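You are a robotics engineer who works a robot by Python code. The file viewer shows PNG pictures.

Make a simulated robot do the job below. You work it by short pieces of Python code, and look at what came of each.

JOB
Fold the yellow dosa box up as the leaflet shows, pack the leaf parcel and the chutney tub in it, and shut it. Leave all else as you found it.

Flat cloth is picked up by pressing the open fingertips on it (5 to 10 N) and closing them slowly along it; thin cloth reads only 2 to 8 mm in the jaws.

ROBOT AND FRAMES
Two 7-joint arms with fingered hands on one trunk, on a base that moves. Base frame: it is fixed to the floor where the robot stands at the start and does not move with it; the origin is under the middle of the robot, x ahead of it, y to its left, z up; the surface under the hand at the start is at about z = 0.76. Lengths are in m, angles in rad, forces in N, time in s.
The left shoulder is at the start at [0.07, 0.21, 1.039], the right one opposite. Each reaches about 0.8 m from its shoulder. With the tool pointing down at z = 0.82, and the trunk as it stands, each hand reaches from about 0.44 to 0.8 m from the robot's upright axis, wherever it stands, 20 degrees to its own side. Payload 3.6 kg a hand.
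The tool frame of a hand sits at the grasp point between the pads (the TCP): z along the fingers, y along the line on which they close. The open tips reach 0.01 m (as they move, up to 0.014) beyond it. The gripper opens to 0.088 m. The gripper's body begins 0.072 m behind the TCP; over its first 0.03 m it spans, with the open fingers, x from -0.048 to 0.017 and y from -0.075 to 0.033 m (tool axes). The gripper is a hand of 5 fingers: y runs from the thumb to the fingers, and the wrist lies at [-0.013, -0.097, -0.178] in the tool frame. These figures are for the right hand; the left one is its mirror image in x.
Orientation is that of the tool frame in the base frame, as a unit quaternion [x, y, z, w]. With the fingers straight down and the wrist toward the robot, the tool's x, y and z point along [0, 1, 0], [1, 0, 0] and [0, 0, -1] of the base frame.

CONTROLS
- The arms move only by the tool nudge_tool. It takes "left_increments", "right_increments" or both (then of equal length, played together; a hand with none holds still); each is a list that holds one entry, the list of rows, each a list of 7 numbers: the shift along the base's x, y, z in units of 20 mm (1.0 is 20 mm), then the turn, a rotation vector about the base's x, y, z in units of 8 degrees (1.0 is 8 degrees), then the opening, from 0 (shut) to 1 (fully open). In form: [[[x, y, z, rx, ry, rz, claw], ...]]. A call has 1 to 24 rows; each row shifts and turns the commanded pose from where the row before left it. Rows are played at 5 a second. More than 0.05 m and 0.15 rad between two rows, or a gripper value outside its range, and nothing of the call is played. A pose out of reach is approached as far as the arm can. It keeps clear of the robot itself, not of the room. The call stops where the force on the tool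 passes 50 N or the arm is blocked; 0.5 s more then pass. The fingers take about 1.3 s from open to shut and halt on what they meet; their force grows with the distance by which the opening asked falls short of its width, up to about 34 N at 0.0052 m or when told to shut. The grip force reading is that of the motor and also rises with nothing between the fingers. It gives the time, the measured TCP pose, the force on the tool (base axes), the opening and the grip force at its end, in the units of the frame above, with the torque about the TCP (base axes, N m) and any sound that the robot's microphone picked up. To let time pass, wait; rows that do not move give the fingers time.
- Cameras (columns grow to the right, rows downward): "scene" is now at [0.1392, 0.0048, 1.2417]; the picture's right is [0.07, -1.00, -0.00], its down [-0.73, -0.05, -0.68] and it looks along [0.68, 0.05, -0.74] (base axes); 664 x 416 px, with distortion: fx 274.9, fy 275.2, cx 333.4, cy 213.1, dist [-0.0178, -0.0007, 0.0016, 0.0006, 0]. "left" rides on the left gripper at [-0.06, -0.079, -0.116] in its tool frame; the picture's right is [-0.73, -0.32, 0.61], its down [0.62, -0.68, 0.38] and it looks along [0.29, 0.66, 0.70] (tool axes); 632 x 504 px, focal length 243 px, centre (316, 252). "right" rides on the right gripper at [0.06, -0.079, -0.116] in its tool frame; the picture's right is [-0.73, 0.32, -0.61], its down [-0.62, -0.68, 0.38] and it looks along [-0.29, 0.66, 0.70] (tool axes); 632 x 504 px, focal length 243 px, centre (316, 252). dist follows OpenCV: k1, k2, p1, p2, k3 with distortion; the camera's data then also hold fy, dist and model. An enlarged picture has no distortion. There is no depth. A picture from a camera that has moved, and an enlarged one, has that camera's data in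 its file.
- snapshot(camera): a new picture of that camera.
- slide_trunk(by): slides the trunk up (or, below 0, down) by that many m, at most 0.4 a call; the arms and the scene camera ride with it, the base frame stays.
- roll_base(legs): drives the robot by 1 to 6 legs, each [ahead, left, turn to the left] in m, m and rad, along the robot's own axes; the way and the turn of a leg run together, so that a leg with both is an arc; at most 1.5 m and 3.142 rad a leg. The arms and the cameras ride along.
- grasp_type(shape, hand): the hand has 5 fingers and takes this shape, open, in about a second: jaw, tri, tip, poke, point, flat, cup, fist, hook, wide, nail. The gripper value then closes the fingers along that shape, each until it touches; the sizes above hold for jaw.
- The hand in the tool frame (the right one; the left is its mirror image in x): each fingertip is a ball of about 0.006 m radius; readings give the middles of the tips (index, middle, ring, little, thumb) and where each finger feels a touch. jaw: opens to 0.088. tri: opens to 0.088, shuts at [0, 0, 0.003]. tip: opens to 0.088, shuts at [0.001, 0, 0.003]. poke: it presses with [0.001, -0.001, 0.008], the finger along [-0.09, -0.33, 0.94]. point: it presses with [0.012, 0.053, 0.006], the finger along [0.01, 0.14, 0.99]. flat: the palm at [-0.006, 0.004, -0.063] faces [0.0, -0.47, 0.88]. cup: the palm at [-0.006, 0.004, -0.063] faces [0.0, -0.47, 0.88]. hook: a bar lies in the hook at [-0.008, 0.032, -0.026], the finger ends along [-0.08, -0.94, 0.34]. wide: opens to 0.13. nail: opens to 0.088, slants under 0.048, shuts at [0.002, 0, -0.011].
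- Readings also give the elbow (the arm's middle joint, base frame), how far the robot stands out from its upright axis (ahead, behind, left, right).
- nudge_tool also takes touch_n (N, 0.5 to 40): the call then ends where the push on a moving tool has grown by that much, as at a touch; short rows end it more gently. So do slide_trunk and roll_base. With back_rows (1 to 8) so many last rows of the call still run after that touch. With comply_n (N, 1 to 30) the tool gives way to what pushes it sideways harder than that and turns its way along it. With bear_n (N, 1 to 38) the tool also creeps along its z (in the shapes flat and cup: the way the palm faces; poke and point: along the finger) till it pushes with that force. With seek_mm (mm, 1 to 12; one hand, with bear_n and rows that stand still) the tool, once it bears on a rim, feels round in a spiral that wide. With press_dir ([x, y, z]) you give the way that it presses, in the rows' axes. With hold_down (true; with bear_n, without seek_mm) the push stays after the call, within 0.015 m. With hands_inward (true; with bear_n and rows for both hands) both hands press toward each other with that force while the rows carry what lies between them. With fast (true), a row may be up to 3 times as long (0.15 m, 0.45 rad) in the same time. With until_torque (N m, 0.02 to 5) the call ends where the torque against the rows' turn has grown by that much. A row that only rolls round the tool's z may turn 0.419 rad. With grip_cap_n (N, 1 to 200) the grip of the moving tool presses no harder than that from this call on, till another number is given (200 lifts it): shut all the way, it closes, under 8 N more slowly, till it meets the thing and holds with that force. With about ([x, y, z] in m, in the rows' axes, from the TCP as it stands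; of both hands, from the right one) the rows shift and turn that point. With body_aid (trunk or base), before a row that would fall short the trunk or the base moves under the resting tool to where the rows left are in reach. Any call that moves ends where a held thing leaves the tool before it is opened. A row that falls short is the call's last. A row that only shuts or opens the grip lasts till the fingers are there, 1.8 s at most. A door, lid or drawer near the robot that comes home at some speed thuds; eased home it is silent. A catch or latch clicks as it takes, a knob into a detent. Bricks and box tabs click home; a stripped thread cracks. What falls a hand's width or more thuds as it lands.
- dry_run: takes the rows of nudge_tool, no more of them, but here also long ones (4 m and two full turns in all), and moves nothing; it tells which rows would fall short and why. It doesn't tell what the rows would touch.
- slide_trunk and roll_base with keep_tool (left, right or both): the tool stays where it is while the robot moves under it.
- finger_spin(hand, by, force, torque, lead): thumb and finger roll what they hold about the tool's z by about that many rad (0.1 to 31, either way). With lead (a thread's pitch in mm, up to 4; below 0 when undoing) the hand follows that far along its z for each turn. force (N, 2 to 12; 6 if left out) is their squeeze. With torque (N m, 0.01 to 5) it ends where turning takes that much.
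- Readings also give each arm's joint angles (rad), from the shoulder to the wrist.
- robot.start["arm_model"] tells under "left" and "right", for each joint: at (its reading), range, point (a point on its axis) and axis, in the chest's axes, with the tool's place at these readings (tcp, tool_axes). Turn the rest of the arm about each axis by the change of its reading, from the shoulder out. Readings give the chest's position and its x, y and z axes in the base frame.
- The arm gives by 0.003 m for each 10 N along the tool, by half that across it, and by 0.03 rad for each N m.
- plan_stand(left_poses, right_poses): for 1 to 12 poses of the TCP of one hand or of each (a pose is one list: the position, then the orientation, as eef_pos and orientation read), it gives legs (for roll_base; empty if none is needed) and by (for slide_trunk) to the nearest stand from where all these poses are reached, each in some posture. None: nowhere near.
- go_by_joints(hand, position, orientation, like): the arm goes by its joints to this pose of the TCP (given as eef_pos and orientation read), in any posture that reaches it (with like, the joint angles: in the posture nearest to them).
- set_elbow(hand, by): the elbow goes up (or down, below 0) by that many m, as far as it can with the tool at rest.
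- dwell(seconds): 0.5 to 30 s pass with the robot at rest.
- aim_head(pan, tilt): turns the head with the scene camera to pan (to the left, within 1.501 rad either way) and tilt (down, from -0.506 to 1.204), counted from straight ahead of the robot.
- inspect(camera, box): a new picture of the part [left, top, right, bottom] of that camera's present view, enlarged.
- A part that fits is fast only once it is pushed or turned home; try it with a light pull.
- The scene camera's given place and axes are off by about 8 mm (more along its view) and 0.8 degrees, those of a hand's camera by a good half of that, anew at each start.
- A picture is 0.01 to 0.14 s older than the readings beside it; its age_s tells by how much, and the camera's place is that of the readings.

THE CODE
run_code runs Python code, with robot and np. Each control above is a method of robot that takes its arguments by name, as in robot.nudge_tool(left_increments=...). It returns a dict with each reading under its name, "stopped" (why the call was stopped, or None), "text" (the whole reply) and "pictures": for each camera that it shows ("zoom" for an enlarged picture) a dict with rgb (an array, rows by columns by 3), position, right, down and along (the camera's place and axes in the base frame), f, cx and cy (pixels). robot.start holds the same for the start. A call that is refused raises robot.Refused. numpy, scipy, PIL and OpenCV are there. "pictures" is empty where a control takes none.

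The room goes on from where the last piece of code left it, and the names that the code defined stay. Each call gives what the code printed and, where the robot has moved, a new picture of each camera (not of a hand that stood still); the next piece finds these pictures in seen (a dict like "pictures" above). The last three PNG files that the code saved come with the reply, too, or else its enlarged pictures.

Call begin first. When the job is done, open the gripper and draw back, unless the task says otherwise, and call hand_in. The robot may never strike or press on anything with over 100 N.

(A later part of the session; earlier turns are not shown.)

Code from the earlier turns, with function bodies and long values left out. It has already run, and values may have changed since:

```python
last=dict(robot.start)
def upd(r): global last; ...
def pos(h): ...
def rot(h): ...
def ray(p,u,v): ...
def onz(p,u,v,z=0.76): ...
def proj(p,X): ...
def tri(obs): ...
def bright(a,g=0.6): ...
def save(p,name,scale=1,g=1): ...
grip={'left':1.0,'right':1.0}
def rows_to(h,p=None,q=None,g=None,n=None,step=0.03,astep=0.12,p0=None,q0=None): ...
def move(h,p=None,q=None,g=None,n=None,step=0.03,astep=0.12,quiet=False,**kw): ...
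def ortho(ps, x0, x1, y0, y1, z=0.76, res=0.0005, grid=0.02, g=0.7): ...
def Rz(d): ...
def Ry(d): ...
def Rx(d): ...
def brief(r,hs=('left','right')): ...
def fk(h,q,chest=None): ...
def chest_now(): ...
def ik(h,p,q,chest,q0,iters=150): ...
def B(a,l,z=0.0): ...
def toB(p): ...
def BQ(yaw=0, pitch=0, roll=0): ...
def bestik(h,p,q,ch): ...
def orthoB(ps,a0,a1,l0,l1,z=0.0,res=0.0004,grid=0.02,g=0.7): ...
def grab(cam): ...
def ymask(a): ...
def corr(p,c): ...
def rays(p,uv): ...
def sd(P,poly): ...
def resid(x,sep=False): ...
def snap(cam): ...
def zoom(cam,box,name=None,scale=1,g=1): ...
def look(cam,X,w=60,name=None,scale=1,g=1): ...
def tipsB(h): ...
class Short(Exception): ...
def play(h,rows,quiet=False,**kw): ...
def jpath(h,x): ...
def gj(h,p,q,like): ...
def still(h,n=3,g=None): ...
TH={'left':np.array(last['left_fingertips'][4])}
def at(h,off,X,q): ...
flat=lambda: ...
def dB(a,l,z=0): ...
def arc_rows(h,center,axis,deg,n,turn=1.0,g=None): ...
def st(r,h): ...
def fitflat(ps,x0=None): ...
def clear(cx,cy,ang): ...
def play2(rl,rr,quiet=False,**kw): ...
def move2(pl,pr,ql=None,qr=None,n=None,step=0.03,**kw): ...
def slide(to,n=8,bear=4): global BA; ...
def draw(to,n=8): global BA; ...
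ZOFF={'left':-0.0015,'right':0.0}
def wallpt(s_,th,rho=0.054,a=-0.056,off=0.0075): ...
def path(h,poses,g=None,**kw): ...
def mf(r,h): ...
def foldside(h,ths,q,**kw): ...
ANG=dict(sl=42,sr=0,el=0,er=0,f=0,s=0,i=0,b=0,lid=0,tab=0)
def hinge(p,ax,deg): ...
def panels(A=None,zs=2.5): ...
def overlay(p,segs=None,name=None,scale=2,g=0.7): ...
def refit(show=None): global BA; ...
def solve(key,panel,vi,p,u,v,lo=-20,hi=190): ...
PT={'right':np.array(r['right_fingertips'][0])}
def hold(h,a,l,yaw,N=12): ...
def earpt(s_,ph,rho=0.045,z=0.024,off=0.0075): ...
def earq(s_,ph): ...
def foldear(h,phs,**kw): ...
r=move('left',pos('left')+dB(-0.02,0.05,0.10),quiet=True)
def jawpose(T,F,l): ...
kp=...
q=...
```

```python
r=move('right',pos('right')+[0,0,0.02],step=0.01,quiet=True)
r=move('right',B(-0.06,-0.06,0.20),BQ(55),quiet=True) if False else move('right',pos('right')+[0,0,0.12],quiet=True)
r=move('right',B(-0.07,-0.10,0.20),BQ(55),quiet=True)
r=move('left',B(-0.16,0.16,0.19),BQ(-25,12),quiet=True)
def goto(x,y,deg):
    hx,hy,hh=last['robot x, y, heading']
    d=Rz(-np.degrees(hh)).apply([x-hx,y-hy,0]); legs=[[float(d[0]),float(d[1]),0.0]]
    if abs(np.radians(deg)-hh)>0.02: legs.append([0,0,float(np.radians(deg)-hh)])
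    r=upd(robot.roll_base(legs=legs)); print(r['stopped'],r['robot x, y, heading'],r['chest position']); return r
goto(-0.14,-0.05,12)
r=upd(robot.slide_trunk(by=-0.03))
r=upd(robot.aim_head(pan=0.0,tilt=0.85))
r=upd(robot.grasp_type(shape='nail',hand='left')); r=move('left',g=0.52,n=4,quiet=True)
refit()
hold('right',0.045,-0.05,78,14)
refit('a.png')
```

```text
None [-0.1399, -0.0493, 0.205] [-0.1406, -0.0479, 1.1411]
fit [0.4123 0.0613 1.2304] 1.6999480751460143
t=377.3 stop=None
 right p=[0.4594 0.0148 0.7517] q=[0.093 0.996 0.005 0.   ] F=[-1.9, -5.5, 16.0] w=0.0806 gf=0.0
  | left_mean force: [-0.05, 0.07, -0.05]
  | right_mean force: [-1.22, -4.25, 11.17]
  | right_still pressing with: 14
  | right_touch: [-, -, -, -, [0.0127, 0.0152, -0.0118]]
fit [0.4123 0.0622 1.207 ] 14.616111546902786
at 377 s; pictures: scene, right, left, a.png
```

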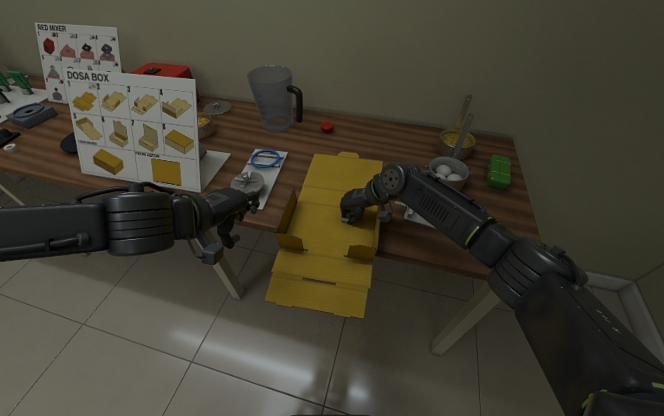

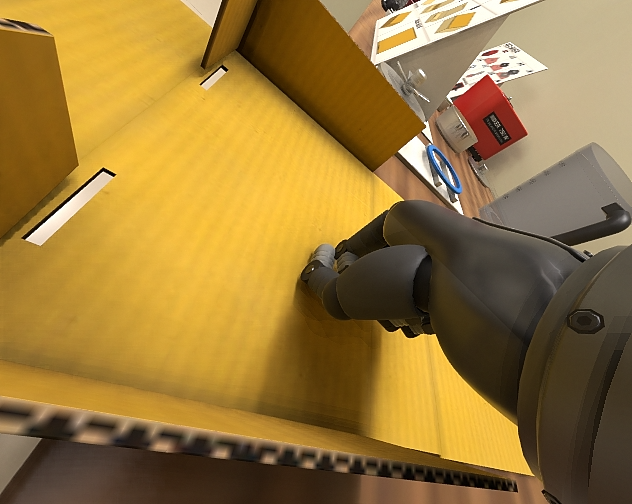

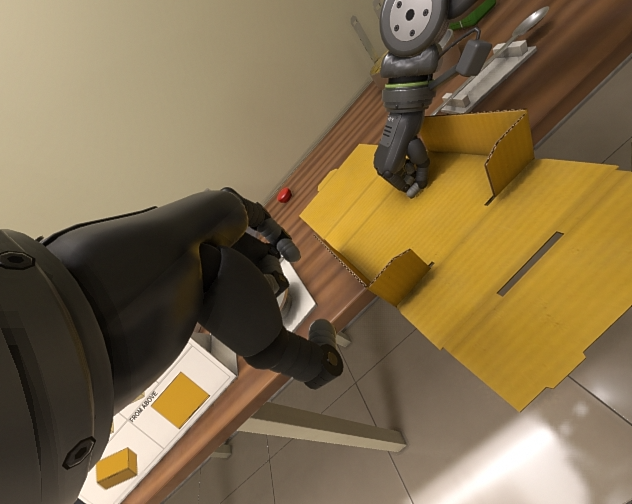

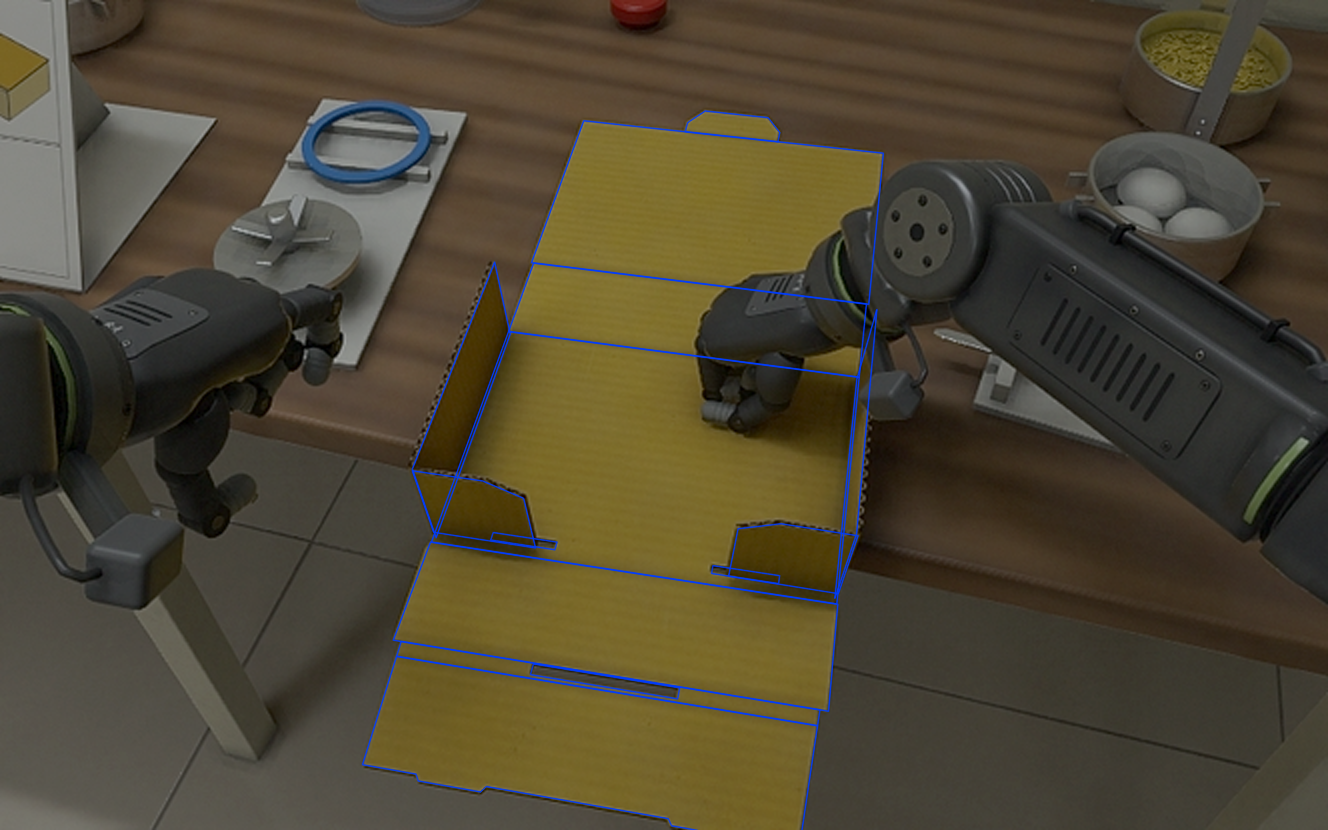

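```python
qF=BQ(-10,25)
r=move('left',at('left',TH['left'],B(-0.232,0.015,0.08),qF),qF,quiet=True)
r=move('left',at('left',TH['left'],B(-0.230,0.015,-0.014),qF),qF,step=0.015,touch_n=3); print(tipsB('left'),r['left_joint angles'])
assert not r['stopped']
r=move('left',at('left',TH['left'],B(-0.200,0.015,-0.014),qF),qF,step=0.008,touch_n=3,quiet=True)
assert not r['stopped']
def frontpt(th,rho,l=0.015,off=0.0075):
    t=np.radians(th); return B(-0.0805-rho*np.cos(t)-off*np.sin(t),l,0.00125+rho*np.sin(t)-off*np.cos(t))
def foldfront(ths,rho):
    r=path('left',[(at('left',TH['left'],frontpt(t,rh)+[0,0,ZOFF['left']],qF),qF) for t,rh in zip(ths,np.linspace(rho[0],rho[1],len(ths)))],tail=3)
    print(ths[-1],r['stopped'],'F',mf(r,'left'),'thumb',tipsB('left')[4].round(1),r.get('left_touch')); return r
r=foldfront([0,5,10,15,20,25],(0.119,0.117))
r=foldfront([30,35,40,45,50,55],(0.116,0.114))
ANG.update(f=45,s=10,i=8); overlay(snap('right'),None,'a.png')
```

```text
t=379.3 stop=None
 left p=[0.2515 0.1481 0.8957] q=[0.765 0.627 0.09  0.111] F=[-0.4, 0.5, 0.0] w=0.0458 gf=0.1
  | left hand out of reach, approached as far as the arm can: row 3 (row 3: joint 4 at its end (1 is at the shoulder); short by 0.026 m and 0.035 rad)
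  | right_still pressing with: 14
  | right_touch: [-, -, -, -, [0.0129, 0.014, -0.01]]
Traceback (most recent call last):
  File "code64", line 3, in <module>
    r=move('left',at('left',TH['left'],B(-0.232,0.015,0.08),qF),qF,quiet=True)
  File "code3", line 20, in move
    return play(h,rows_to(h,p,q,g,n,step,astep),quiet,**kw)
  File "code23", line 9, in play
    brief(r,(h,)); raise Short()
                   ^^^^^^^^^^^^^
Short
at 379 s; pictures: scene, left
```

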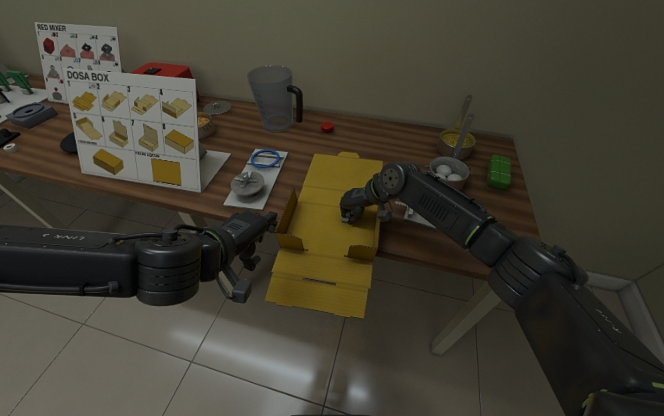

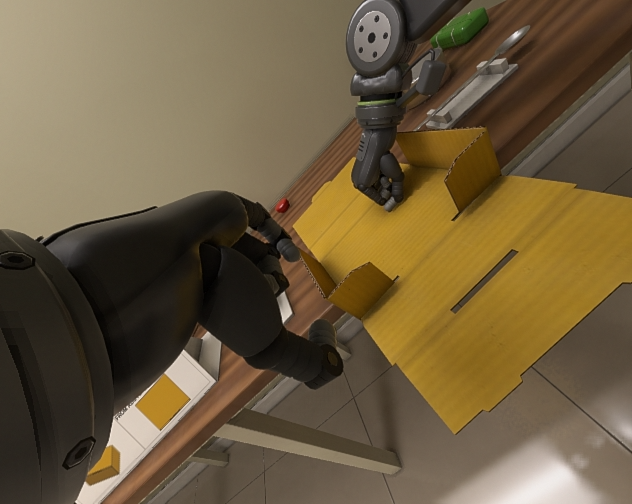

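```python
p,Rt,pts,_=fk('left',last['left_joint angles'],chest_now()); print(last['left_joint angles'],pts[1],pts[5],np.linalg.norm(pts[1]-pts[5]))
def frontpt(th,rho,l=0.015,off=0.0075):
    t=np.radians(th); return B(-0.0805-rho*np.cos(t)-off*np.sin(t),l,0.00125+rho*np.sin(t)-off*np.cos(t))
def chk(h,poses):
    x=last[h+'_joint angles']
    for p,q in poses:
        x,e,m,pts=ik(h,p,q,chest_now(),x,40); print('  ',toB(p).round(3),x.round(2),'%.4f %.2f'%(e,m),pts[3].round(2))
qF=BQ(-15,25)
chk('left',[(at('left',TH['left'],X,qF),qF) for X in [B(-0.2,0.08,0.06),B(-0.23,0.03,0.02),B(-0.23,0.0,-0.014)]+[frontpt(t,0.116,0.0) for t in (0,20,40,60,80,100)]])
```

```text
[1.665, 1.031, -2.007, 2.512, 0.335, -1.047, 1.496] [-0.1176  0.1702  1.1137] [0.1112 0.1885 1.0405] 0.24094870061559753
   [-0.17   0.072  0.063] [ 1.06  1.03 -1.77  2.43 -0.21 -1.01  1.5 ] 0.0000 0.09 [-0.02  0.45  1.02]
   [-0.2    0.022  0.023] [ 0.67  0.87 -1.58  2.39 -0.39 -1.13  1.38] 0.0000 0.13 [-0.03  0.41  0.94]
   [-0.2   -0.008 -0.011] [ 0.44  0.74 -1.43  2.26 -0.47 -1.09  1.27] 0.0000 0.25 [-0.05  0.37  0.89]
   [-0.166 -0.008 -0.004] [ 0.42  0.69 -1.29  2.21 -0.36 -1.03  1.16] 0.0000 0.31 [-0.04  0.36  0.88]
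   [-0.162 -0.008  0.037] [ 0.41  0.67 -1.18  2.3  -0.24 -1.11  1.02] 0.0000 0.21 [-0.04  0.36  0.88]
   [-0.144 -0.008  0.073] [ 0.46  0.62 -1.09  2.34 -0.11 -1.19  0.92] 0.0000 0.18 [-0.02  0.35  0.88]
   [-0.115 -0.008  0.101] [ 0.56  0.58 -1.04  2.3   0.02 -1.23  0.88] 0.0000 0.19 [0.01 0.35 0.89]
   [-0.078 -0.008  0.117] [ 0.69  0.55 -1.05  2.19  0.12 -1.2   0.87] 0.0000 0.21 [0.04 0.34 0.91]
   [-0.038 -0.008  0.119] [ 0.79  0.51 -1.07  2.05  0.19 -1.13  0.87] 0.0000 0.28 [0.06 0.34 0.93]
at 379 s; pictures: none, as the robot has not moved
```

```python
for X in [B(-0.17,0.10,0.10),B(-0.2,0.06,0.06),B(-0.23,0.02,0.02)]:
    r=move('left',at('left',TH['left'],X,qF),qF,step=0.02,quiet=True)
r=move('left',at('left',TH['left'],B(-0.230,0.0,-0.014),qF),qF,step=0.012,touch_n=3); print(tipsB('left'),r['left_joint angles'])
assert not r['stopped']
r=move('left',at('left',TH['left'],B(-0.200,0.0,-0.014),qF),qF,step=0.008,touch_n=3,quiet=True)
assert not r['stopped']
def foldfront(ths,rho):
    r=path('left',[(at('left',TH['left'],frontpt(t,rh,0.0)+[0,0,ZOFF['left']],qF),qF) for t,rh in zip(ths,np.linspace(rho[0],rho[1],len(ths)))],tail=3)
    print(ths[-1],r['stopped'],'F',mf(r,'left'),'thumb',tipsB('left')[4].round(1),r.get('left_touch')); return r
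r=foldfront([0,5,10,15,20,25],(0.119,0.117))
r=foldfront([30,35,40,45,50,55],(0.116,0.114))
ANG.update(f=45,s=10,i=8); overlay(snap('right'),None,'a.png')
```

```text
t=385.1 stop=None
 left p=[0.2134 0.0512 0.7505] q=[0.769 0.601 0.135 0.169] F=[-0.5, 0.0, 0.2] w=0.0458 gf=0.0
  | right_still pressing with: 14
  | right_touch: [-, -, -, -, [0.0135, 0.0148, -0.0108]]
[[-177.8029  -12.8161   10.6182]
 [-216.1499    5.9887   23.4392]
 [-217.7068   19.3396   27.5694]
 [-218.1209   29.7872   32.6662]
 [-230.6698    1.2832  -13.7826]] [0.932, 0.693, -1.955, 2.264, -0.456, -1.264, 1.648]
25 None F [-0.59  0.13 -1.35] thumb [-189.1   -0.2   43.6] [None, None, None, None, [0.0007, -0.0253, -0.0134]]
55 None F [-0.99 -0.14 -1.1 ] thumb [-152.8   -0.    89.1] [None, None, None, None, [0.0014, -0.0233, -0.0118]]
at 391 s; pictures: scene, left, a.png
```

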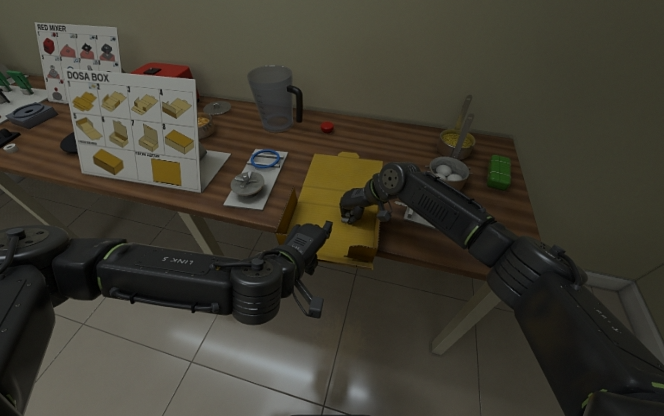

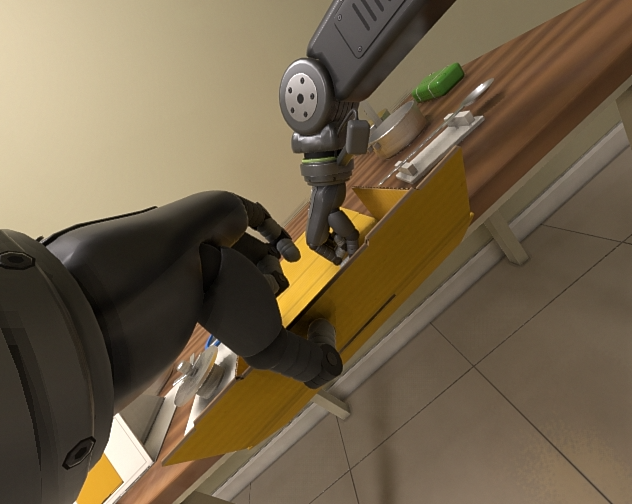

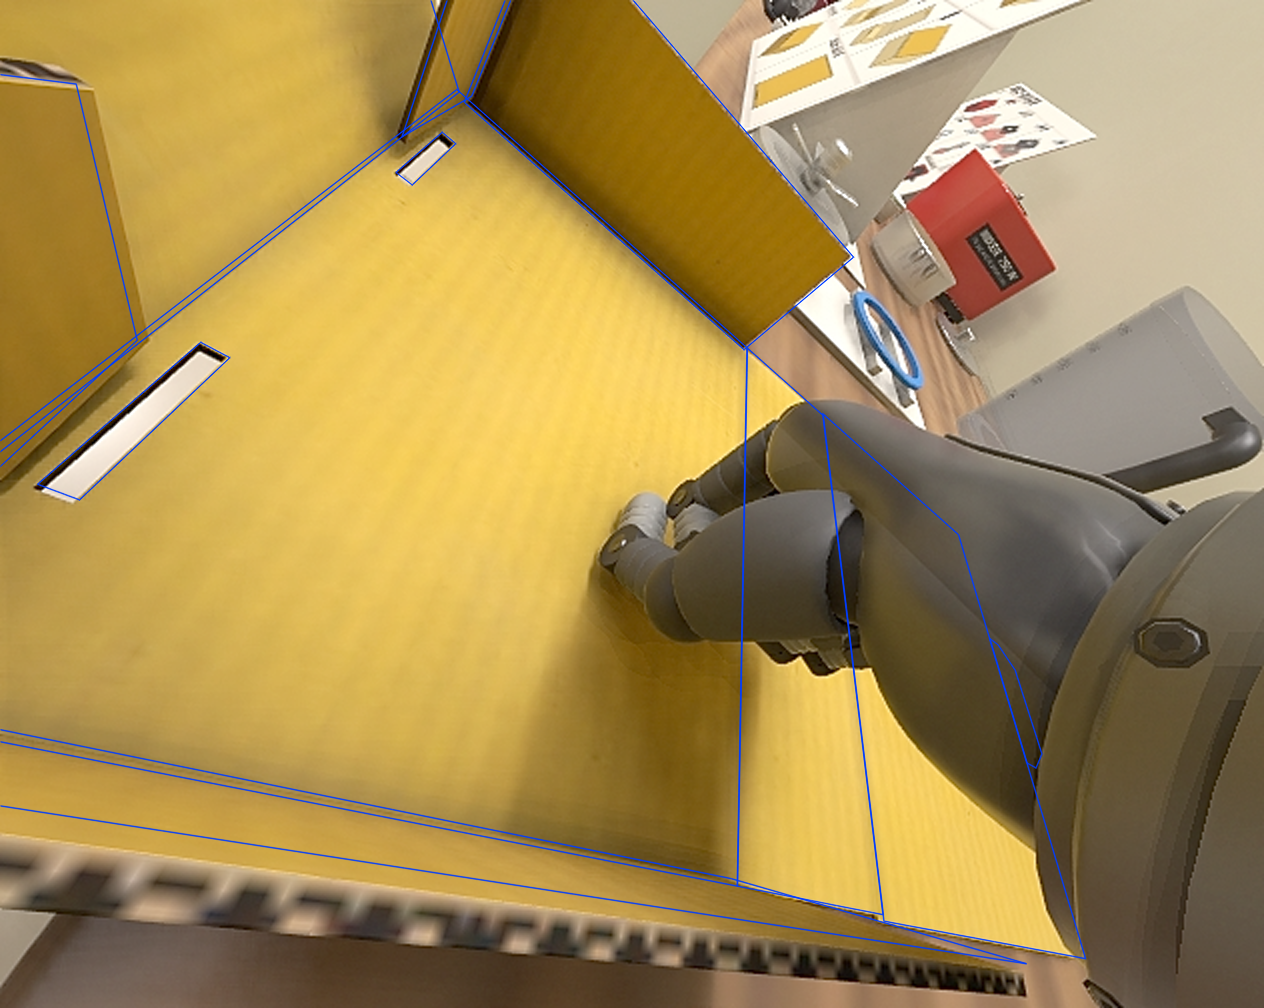

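```python
r=foldfront([60,67,74,81,88],(0.114,0.113))
r=foldfront([93,98,103],(0.112,0.110))
ANG.update(f=90,s=18,i=10); overlay(snap('left'),None,'a.png'); overlay(look('scene',B(-0.06,0,0.05),80),None,'b.png')
```

```text
88 None F [-1.14 -0.42 -0.3 ] thumb [-93.1   1.9 112. ] [None, None, None, None, [0.0015, -0.0261, -0.0042]]
103 None F [-3.67  0.61  0.22] thumb [-64.1  -0.8 111.3] [None, None, None, None, [0.0018, -0.0274, -0.004]]
at 394 s; pictures: scene, left, a.png, b.png
```

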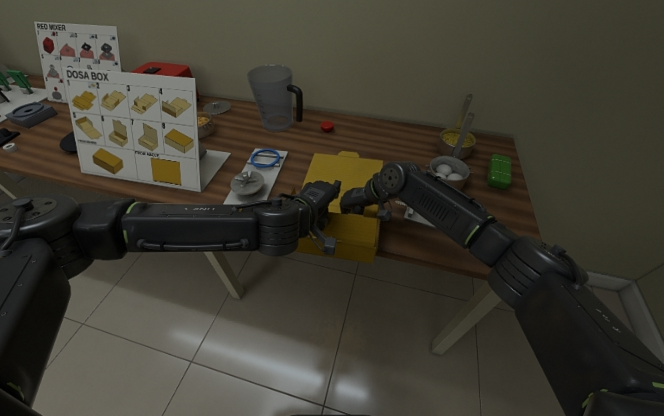

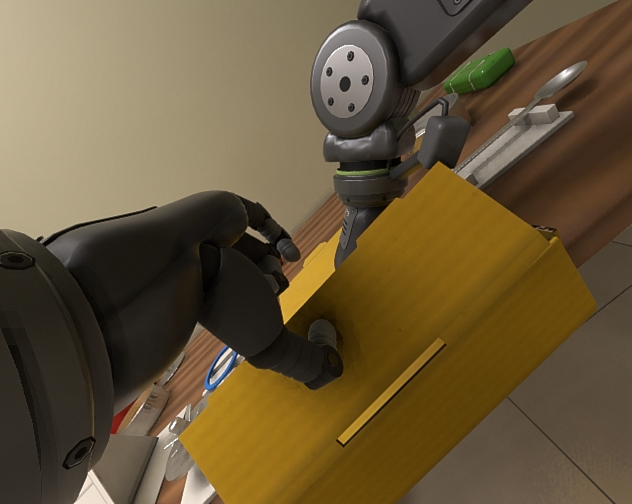

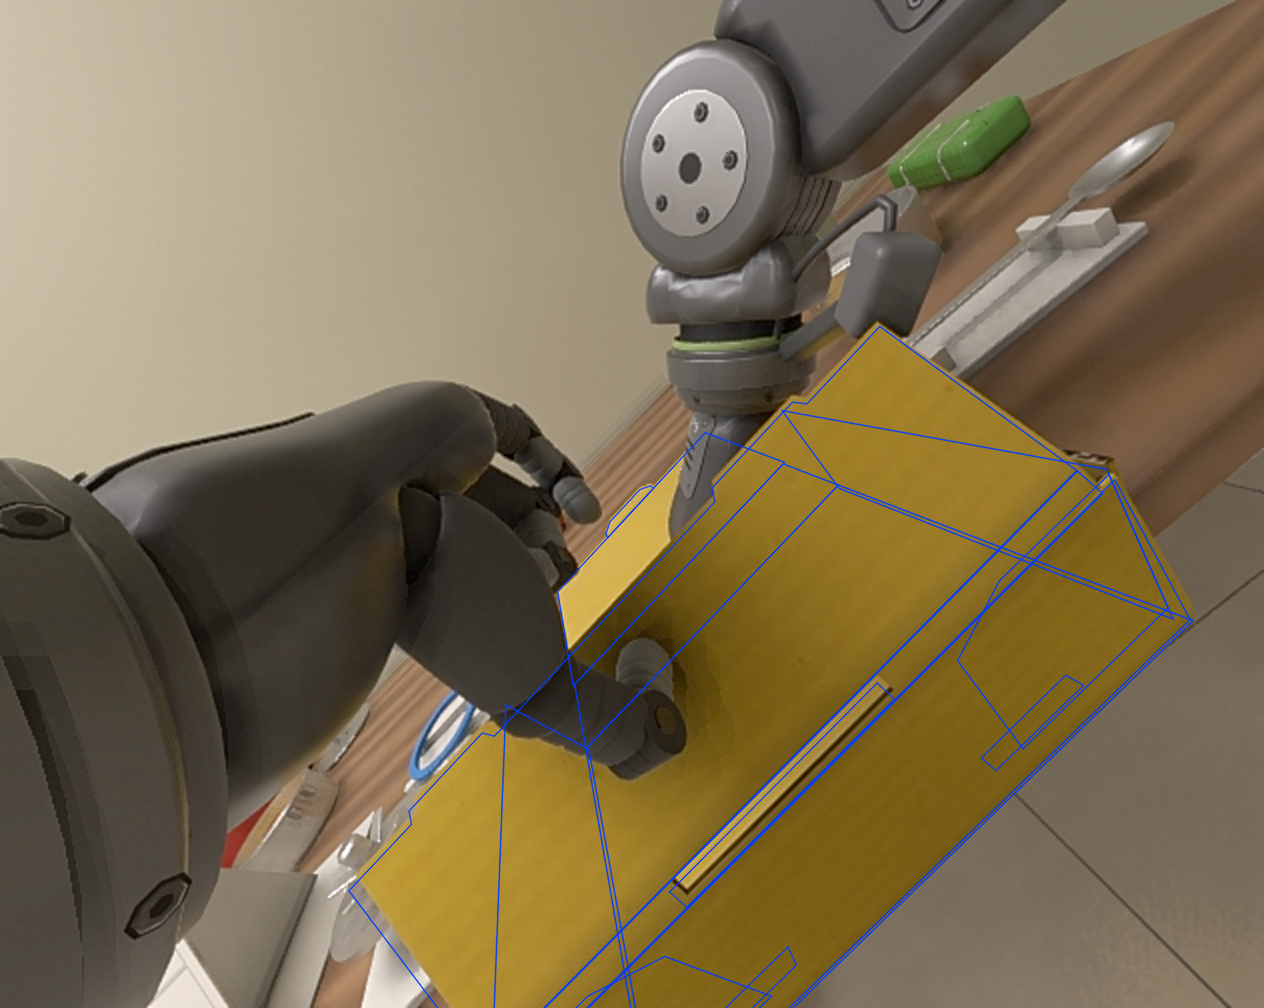

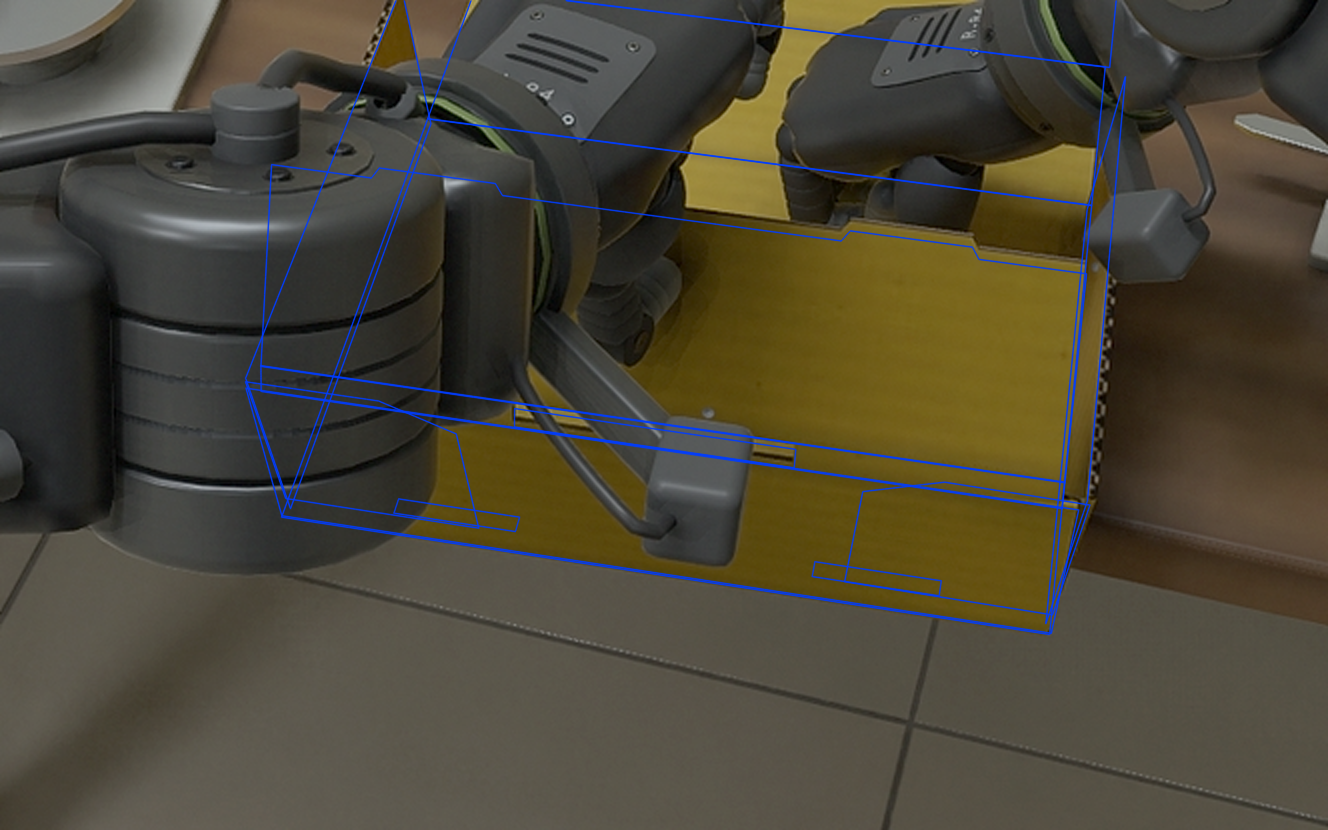

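```python
def flappt(tot,rho,s=None,off=0.0075):
    # centre of a fingertip on the inner flap's outer face, front wall upright; (a,z) in m
    s=tot*0.55 if s is None else s
    H2=np.array([-0.0805,0.0626])+0.0085*np.array([np.sin(np.radians(s)),np.cos(np.radians(s))])
    t=np.radians(tot); return H2+rho*np.array([np.sin(t),np.cos(t)])+off*np.array([-np.cos(t),np.sin(t)])
ps=[]
for tot,pt,l,yw in [(36,22,0.004,-13),(45,18,0.008,-11),(54,14,0.012,-9),(63,10,0.015,-8),(72,6,0.018,-8),(80,4,0.02,-8)]:
    a,z=flappt(tot,0.045); q=BQ(yw,pt); ps.append((at('left',TH['left'],B(a,l,z+ZOFF['left']),q),q))
r=path('left',ps[:3],tail=3); print(r['stopped'],mf(r,'left'),tipsB('left')[4],r.get('left_touch'))
r=path('left',ps[3:],tail=3); print(r['stopped'],mf(r,'left'),tipsB('left')[4],r.get('left_touch'))
ANG.update(f=90,s=45,i=35); overlay(snap('left'),None,'a.png'); overlay(look('scene',B(-0.06,-0.07,0.05),40),None,'b.png')
```

```text
None [-2.22 -1.7   2.8 ] [-42.2421   7.4918 102.3863] [None, None, None, None, [0.0019, -0.0264, -0.0039]]
None [-0.91 -1.62  3.34] [-33.7248  20.6981  82.1869] [None, None, None, None, [0.0031, -0.0253, -0.0041]]
at 397 s; pictures: scene, left, a.png, b.png
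```

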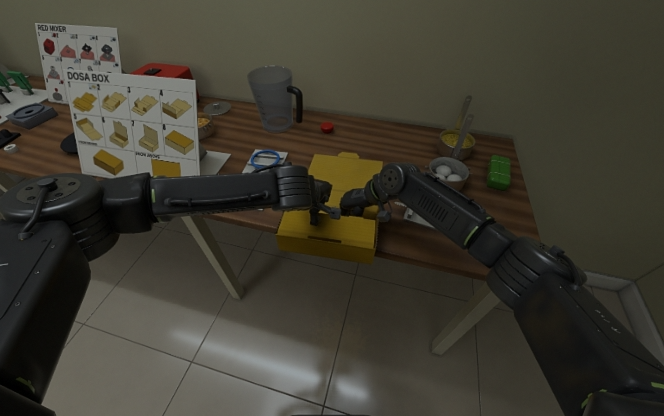

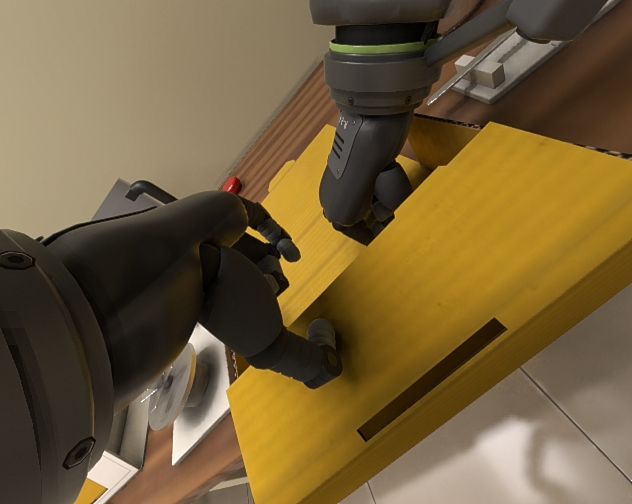

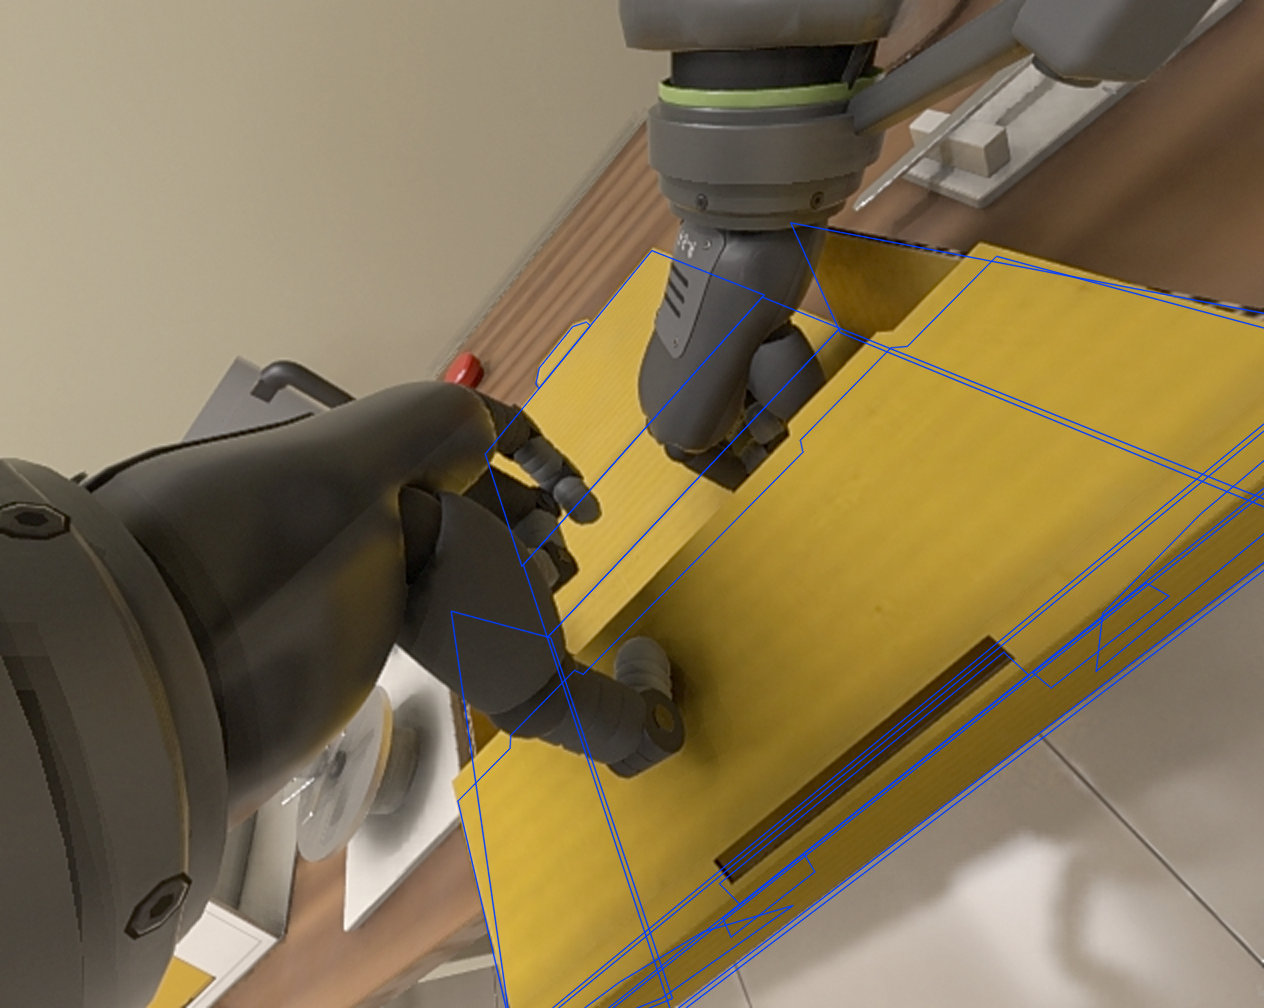

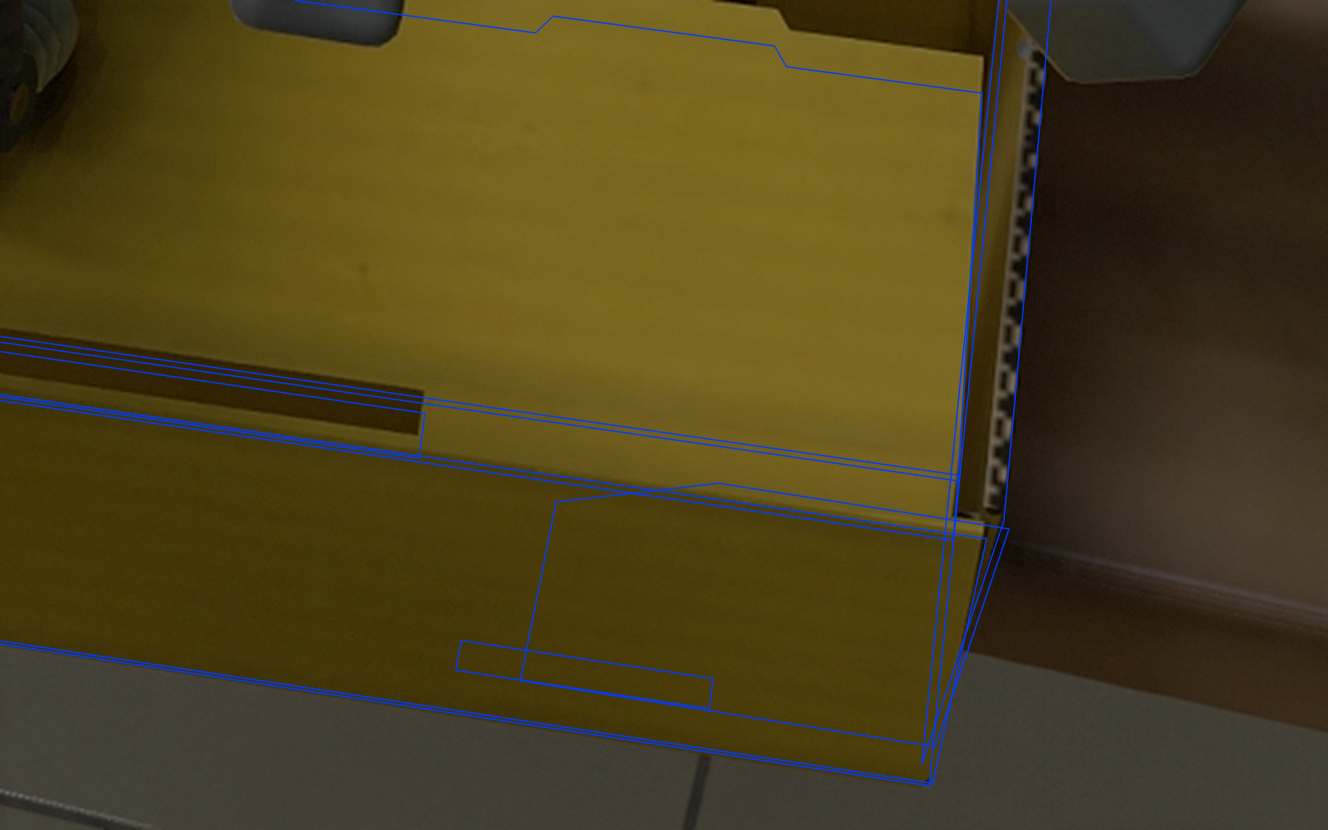

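```python
qF=BQ(-10,22)
back=ps[::-1][1:]+[(at('left',TH['left'],frontpt(t,rh,0.004),qF),qF) for t,rh in [(100,0.109),(92,0.111),(84,0.111),(76,0.111),(68,0.111),(60,0.111),(52,0.111)]]
r=path('left',back,tail=3); print(r['stopped'],mf(r,'left'),tipsB('left')[4],r.get('left_touch'))
ANG.update(f=55,s=25,i=0); overlay(snap('left'),None,'a.png'); overlay(look('scene',B(-0.09,-0.07,0.05),60),None,'b.png')
```

```text
None [-0.59 -1.22  4.34] [-155.3617    4.221    84.1807] [[-0.0012, 0.025, -0.014], [0.0102, 0.022, -0.0196], None, None, None]
at 400 s; pictures: scene, left, a.png, b.png
```

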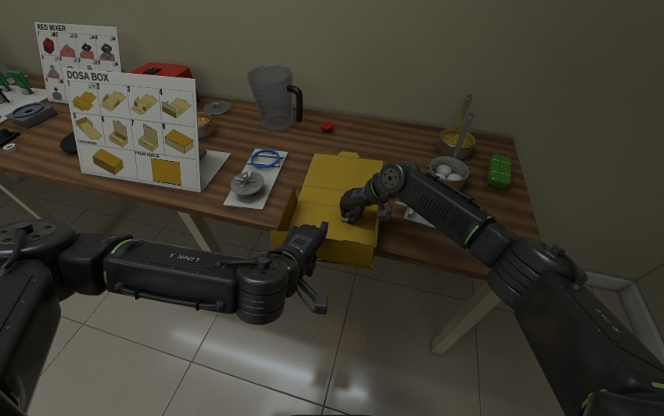

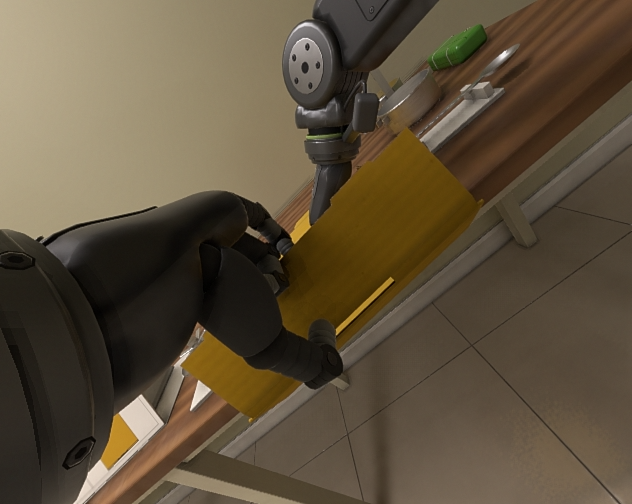

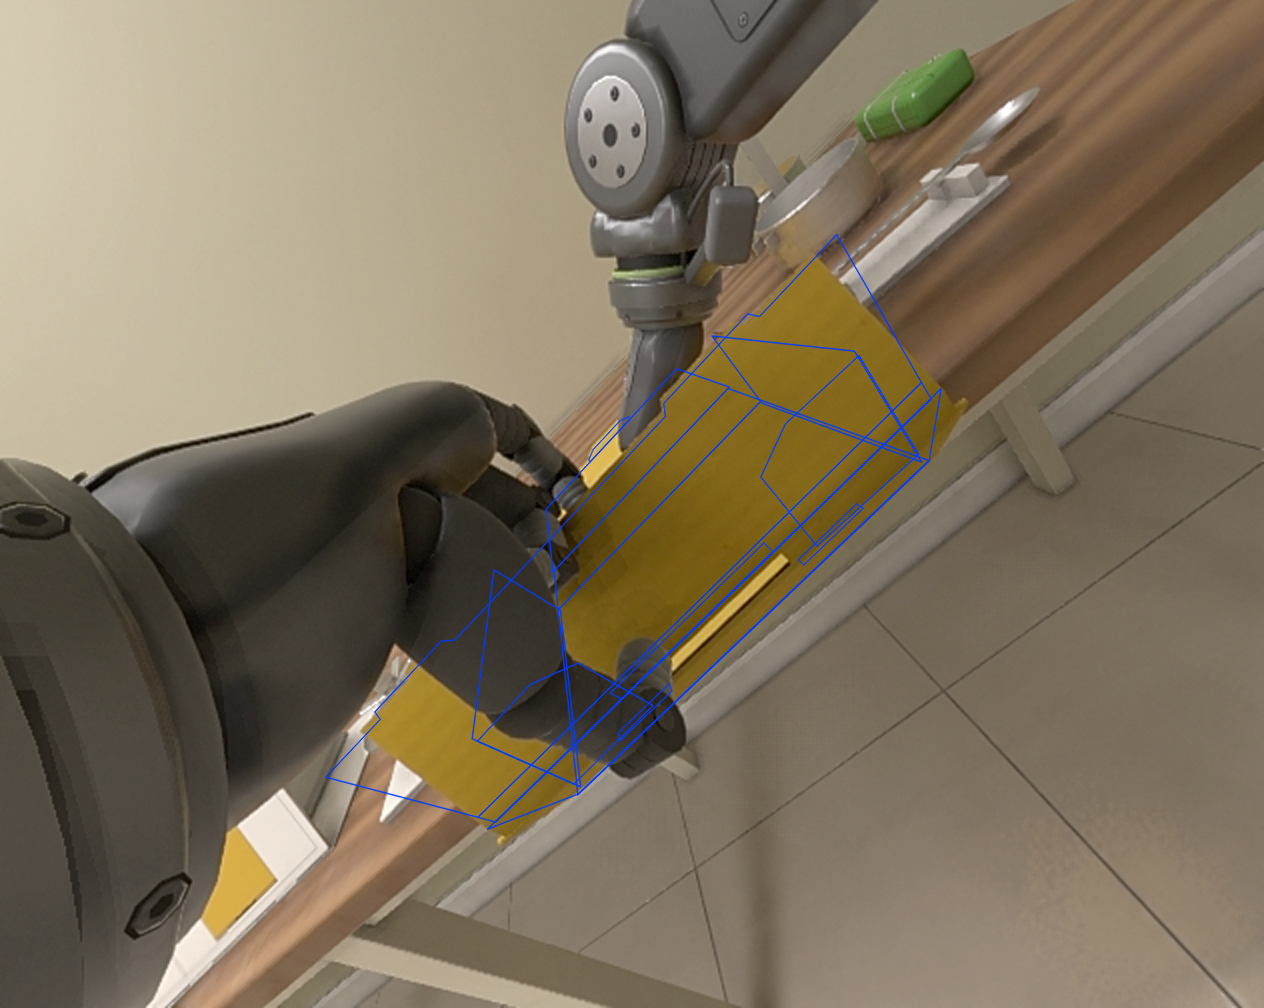

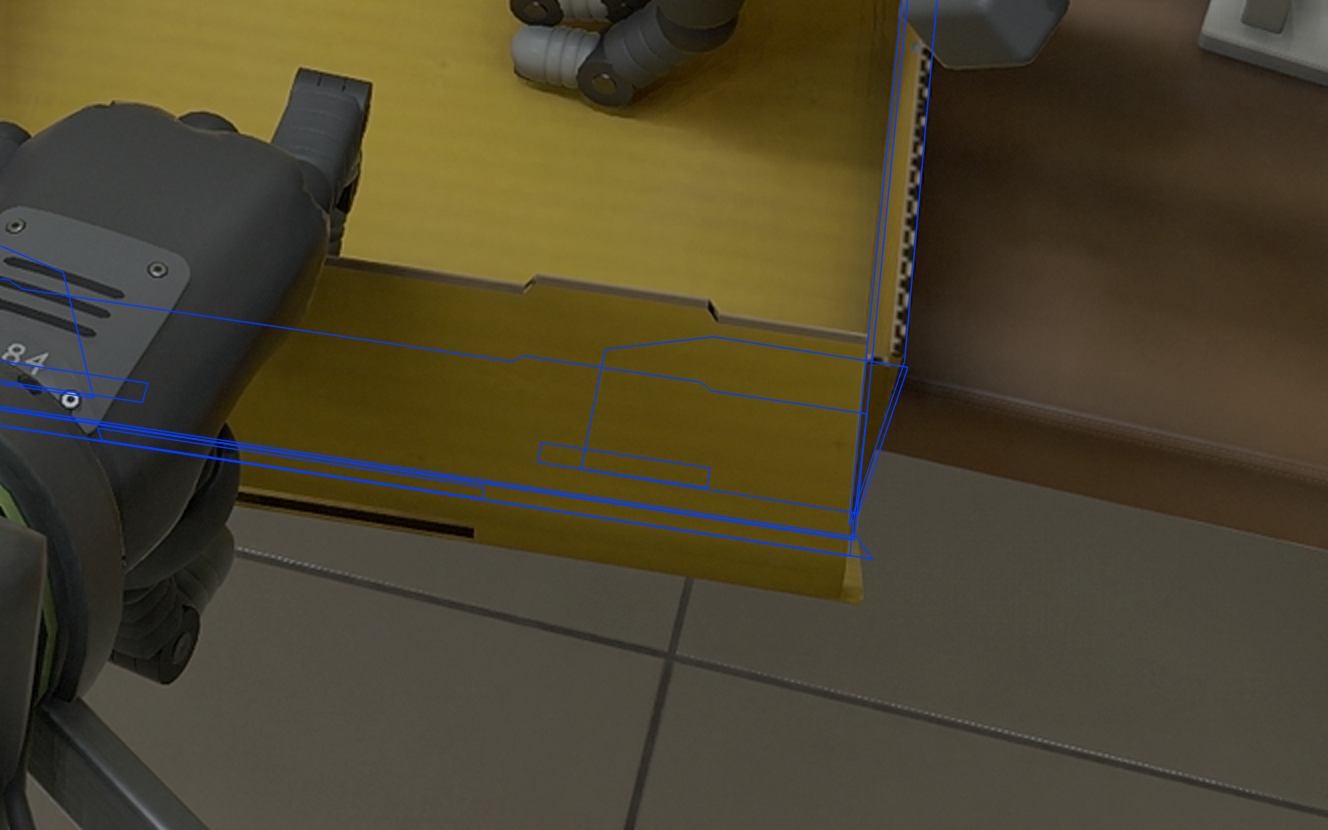

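```python
r=move('left',pos('left')+dB(0.0,0,0.025),step=0.008)
r=move('left',pos('left')+dB(-0.005,0.0,0.035),step=0.012)
ANG.update(f=55,s=35,i=5); pl=snap('left'); overlay(pl,None,'a.png'); psc=look('scene',B(-0.09,-0.07,0.05),60); overlay(psc,None,'b.png')
```

```text
t=401.7 stop=None
 left p=[0.2893 0.0585 0.8707] q=[0.747 0.637 0.123 0.145] F=[0.0, -0.2, 1.3] w=0.0455 gf=0.0
  | right_still pressing with: 14
  | right_touch: [-, -, -, -, [0.0127, 0.0129, -0.0099]]
t=402.7 stop=None
 left p=[0.2842 0.059  0.9058] q=[0.747 0.637 0.123 0.145] F=[0.2, -0.2, 0.5] w=0.0455 gf=0.0
  | right_still pressing with: 14
  | right_touch: [-, -, -, -, [0.013, 0.0148, -0.0113]]
at 403 s; pictures: scene, left, a.png, b.png
```

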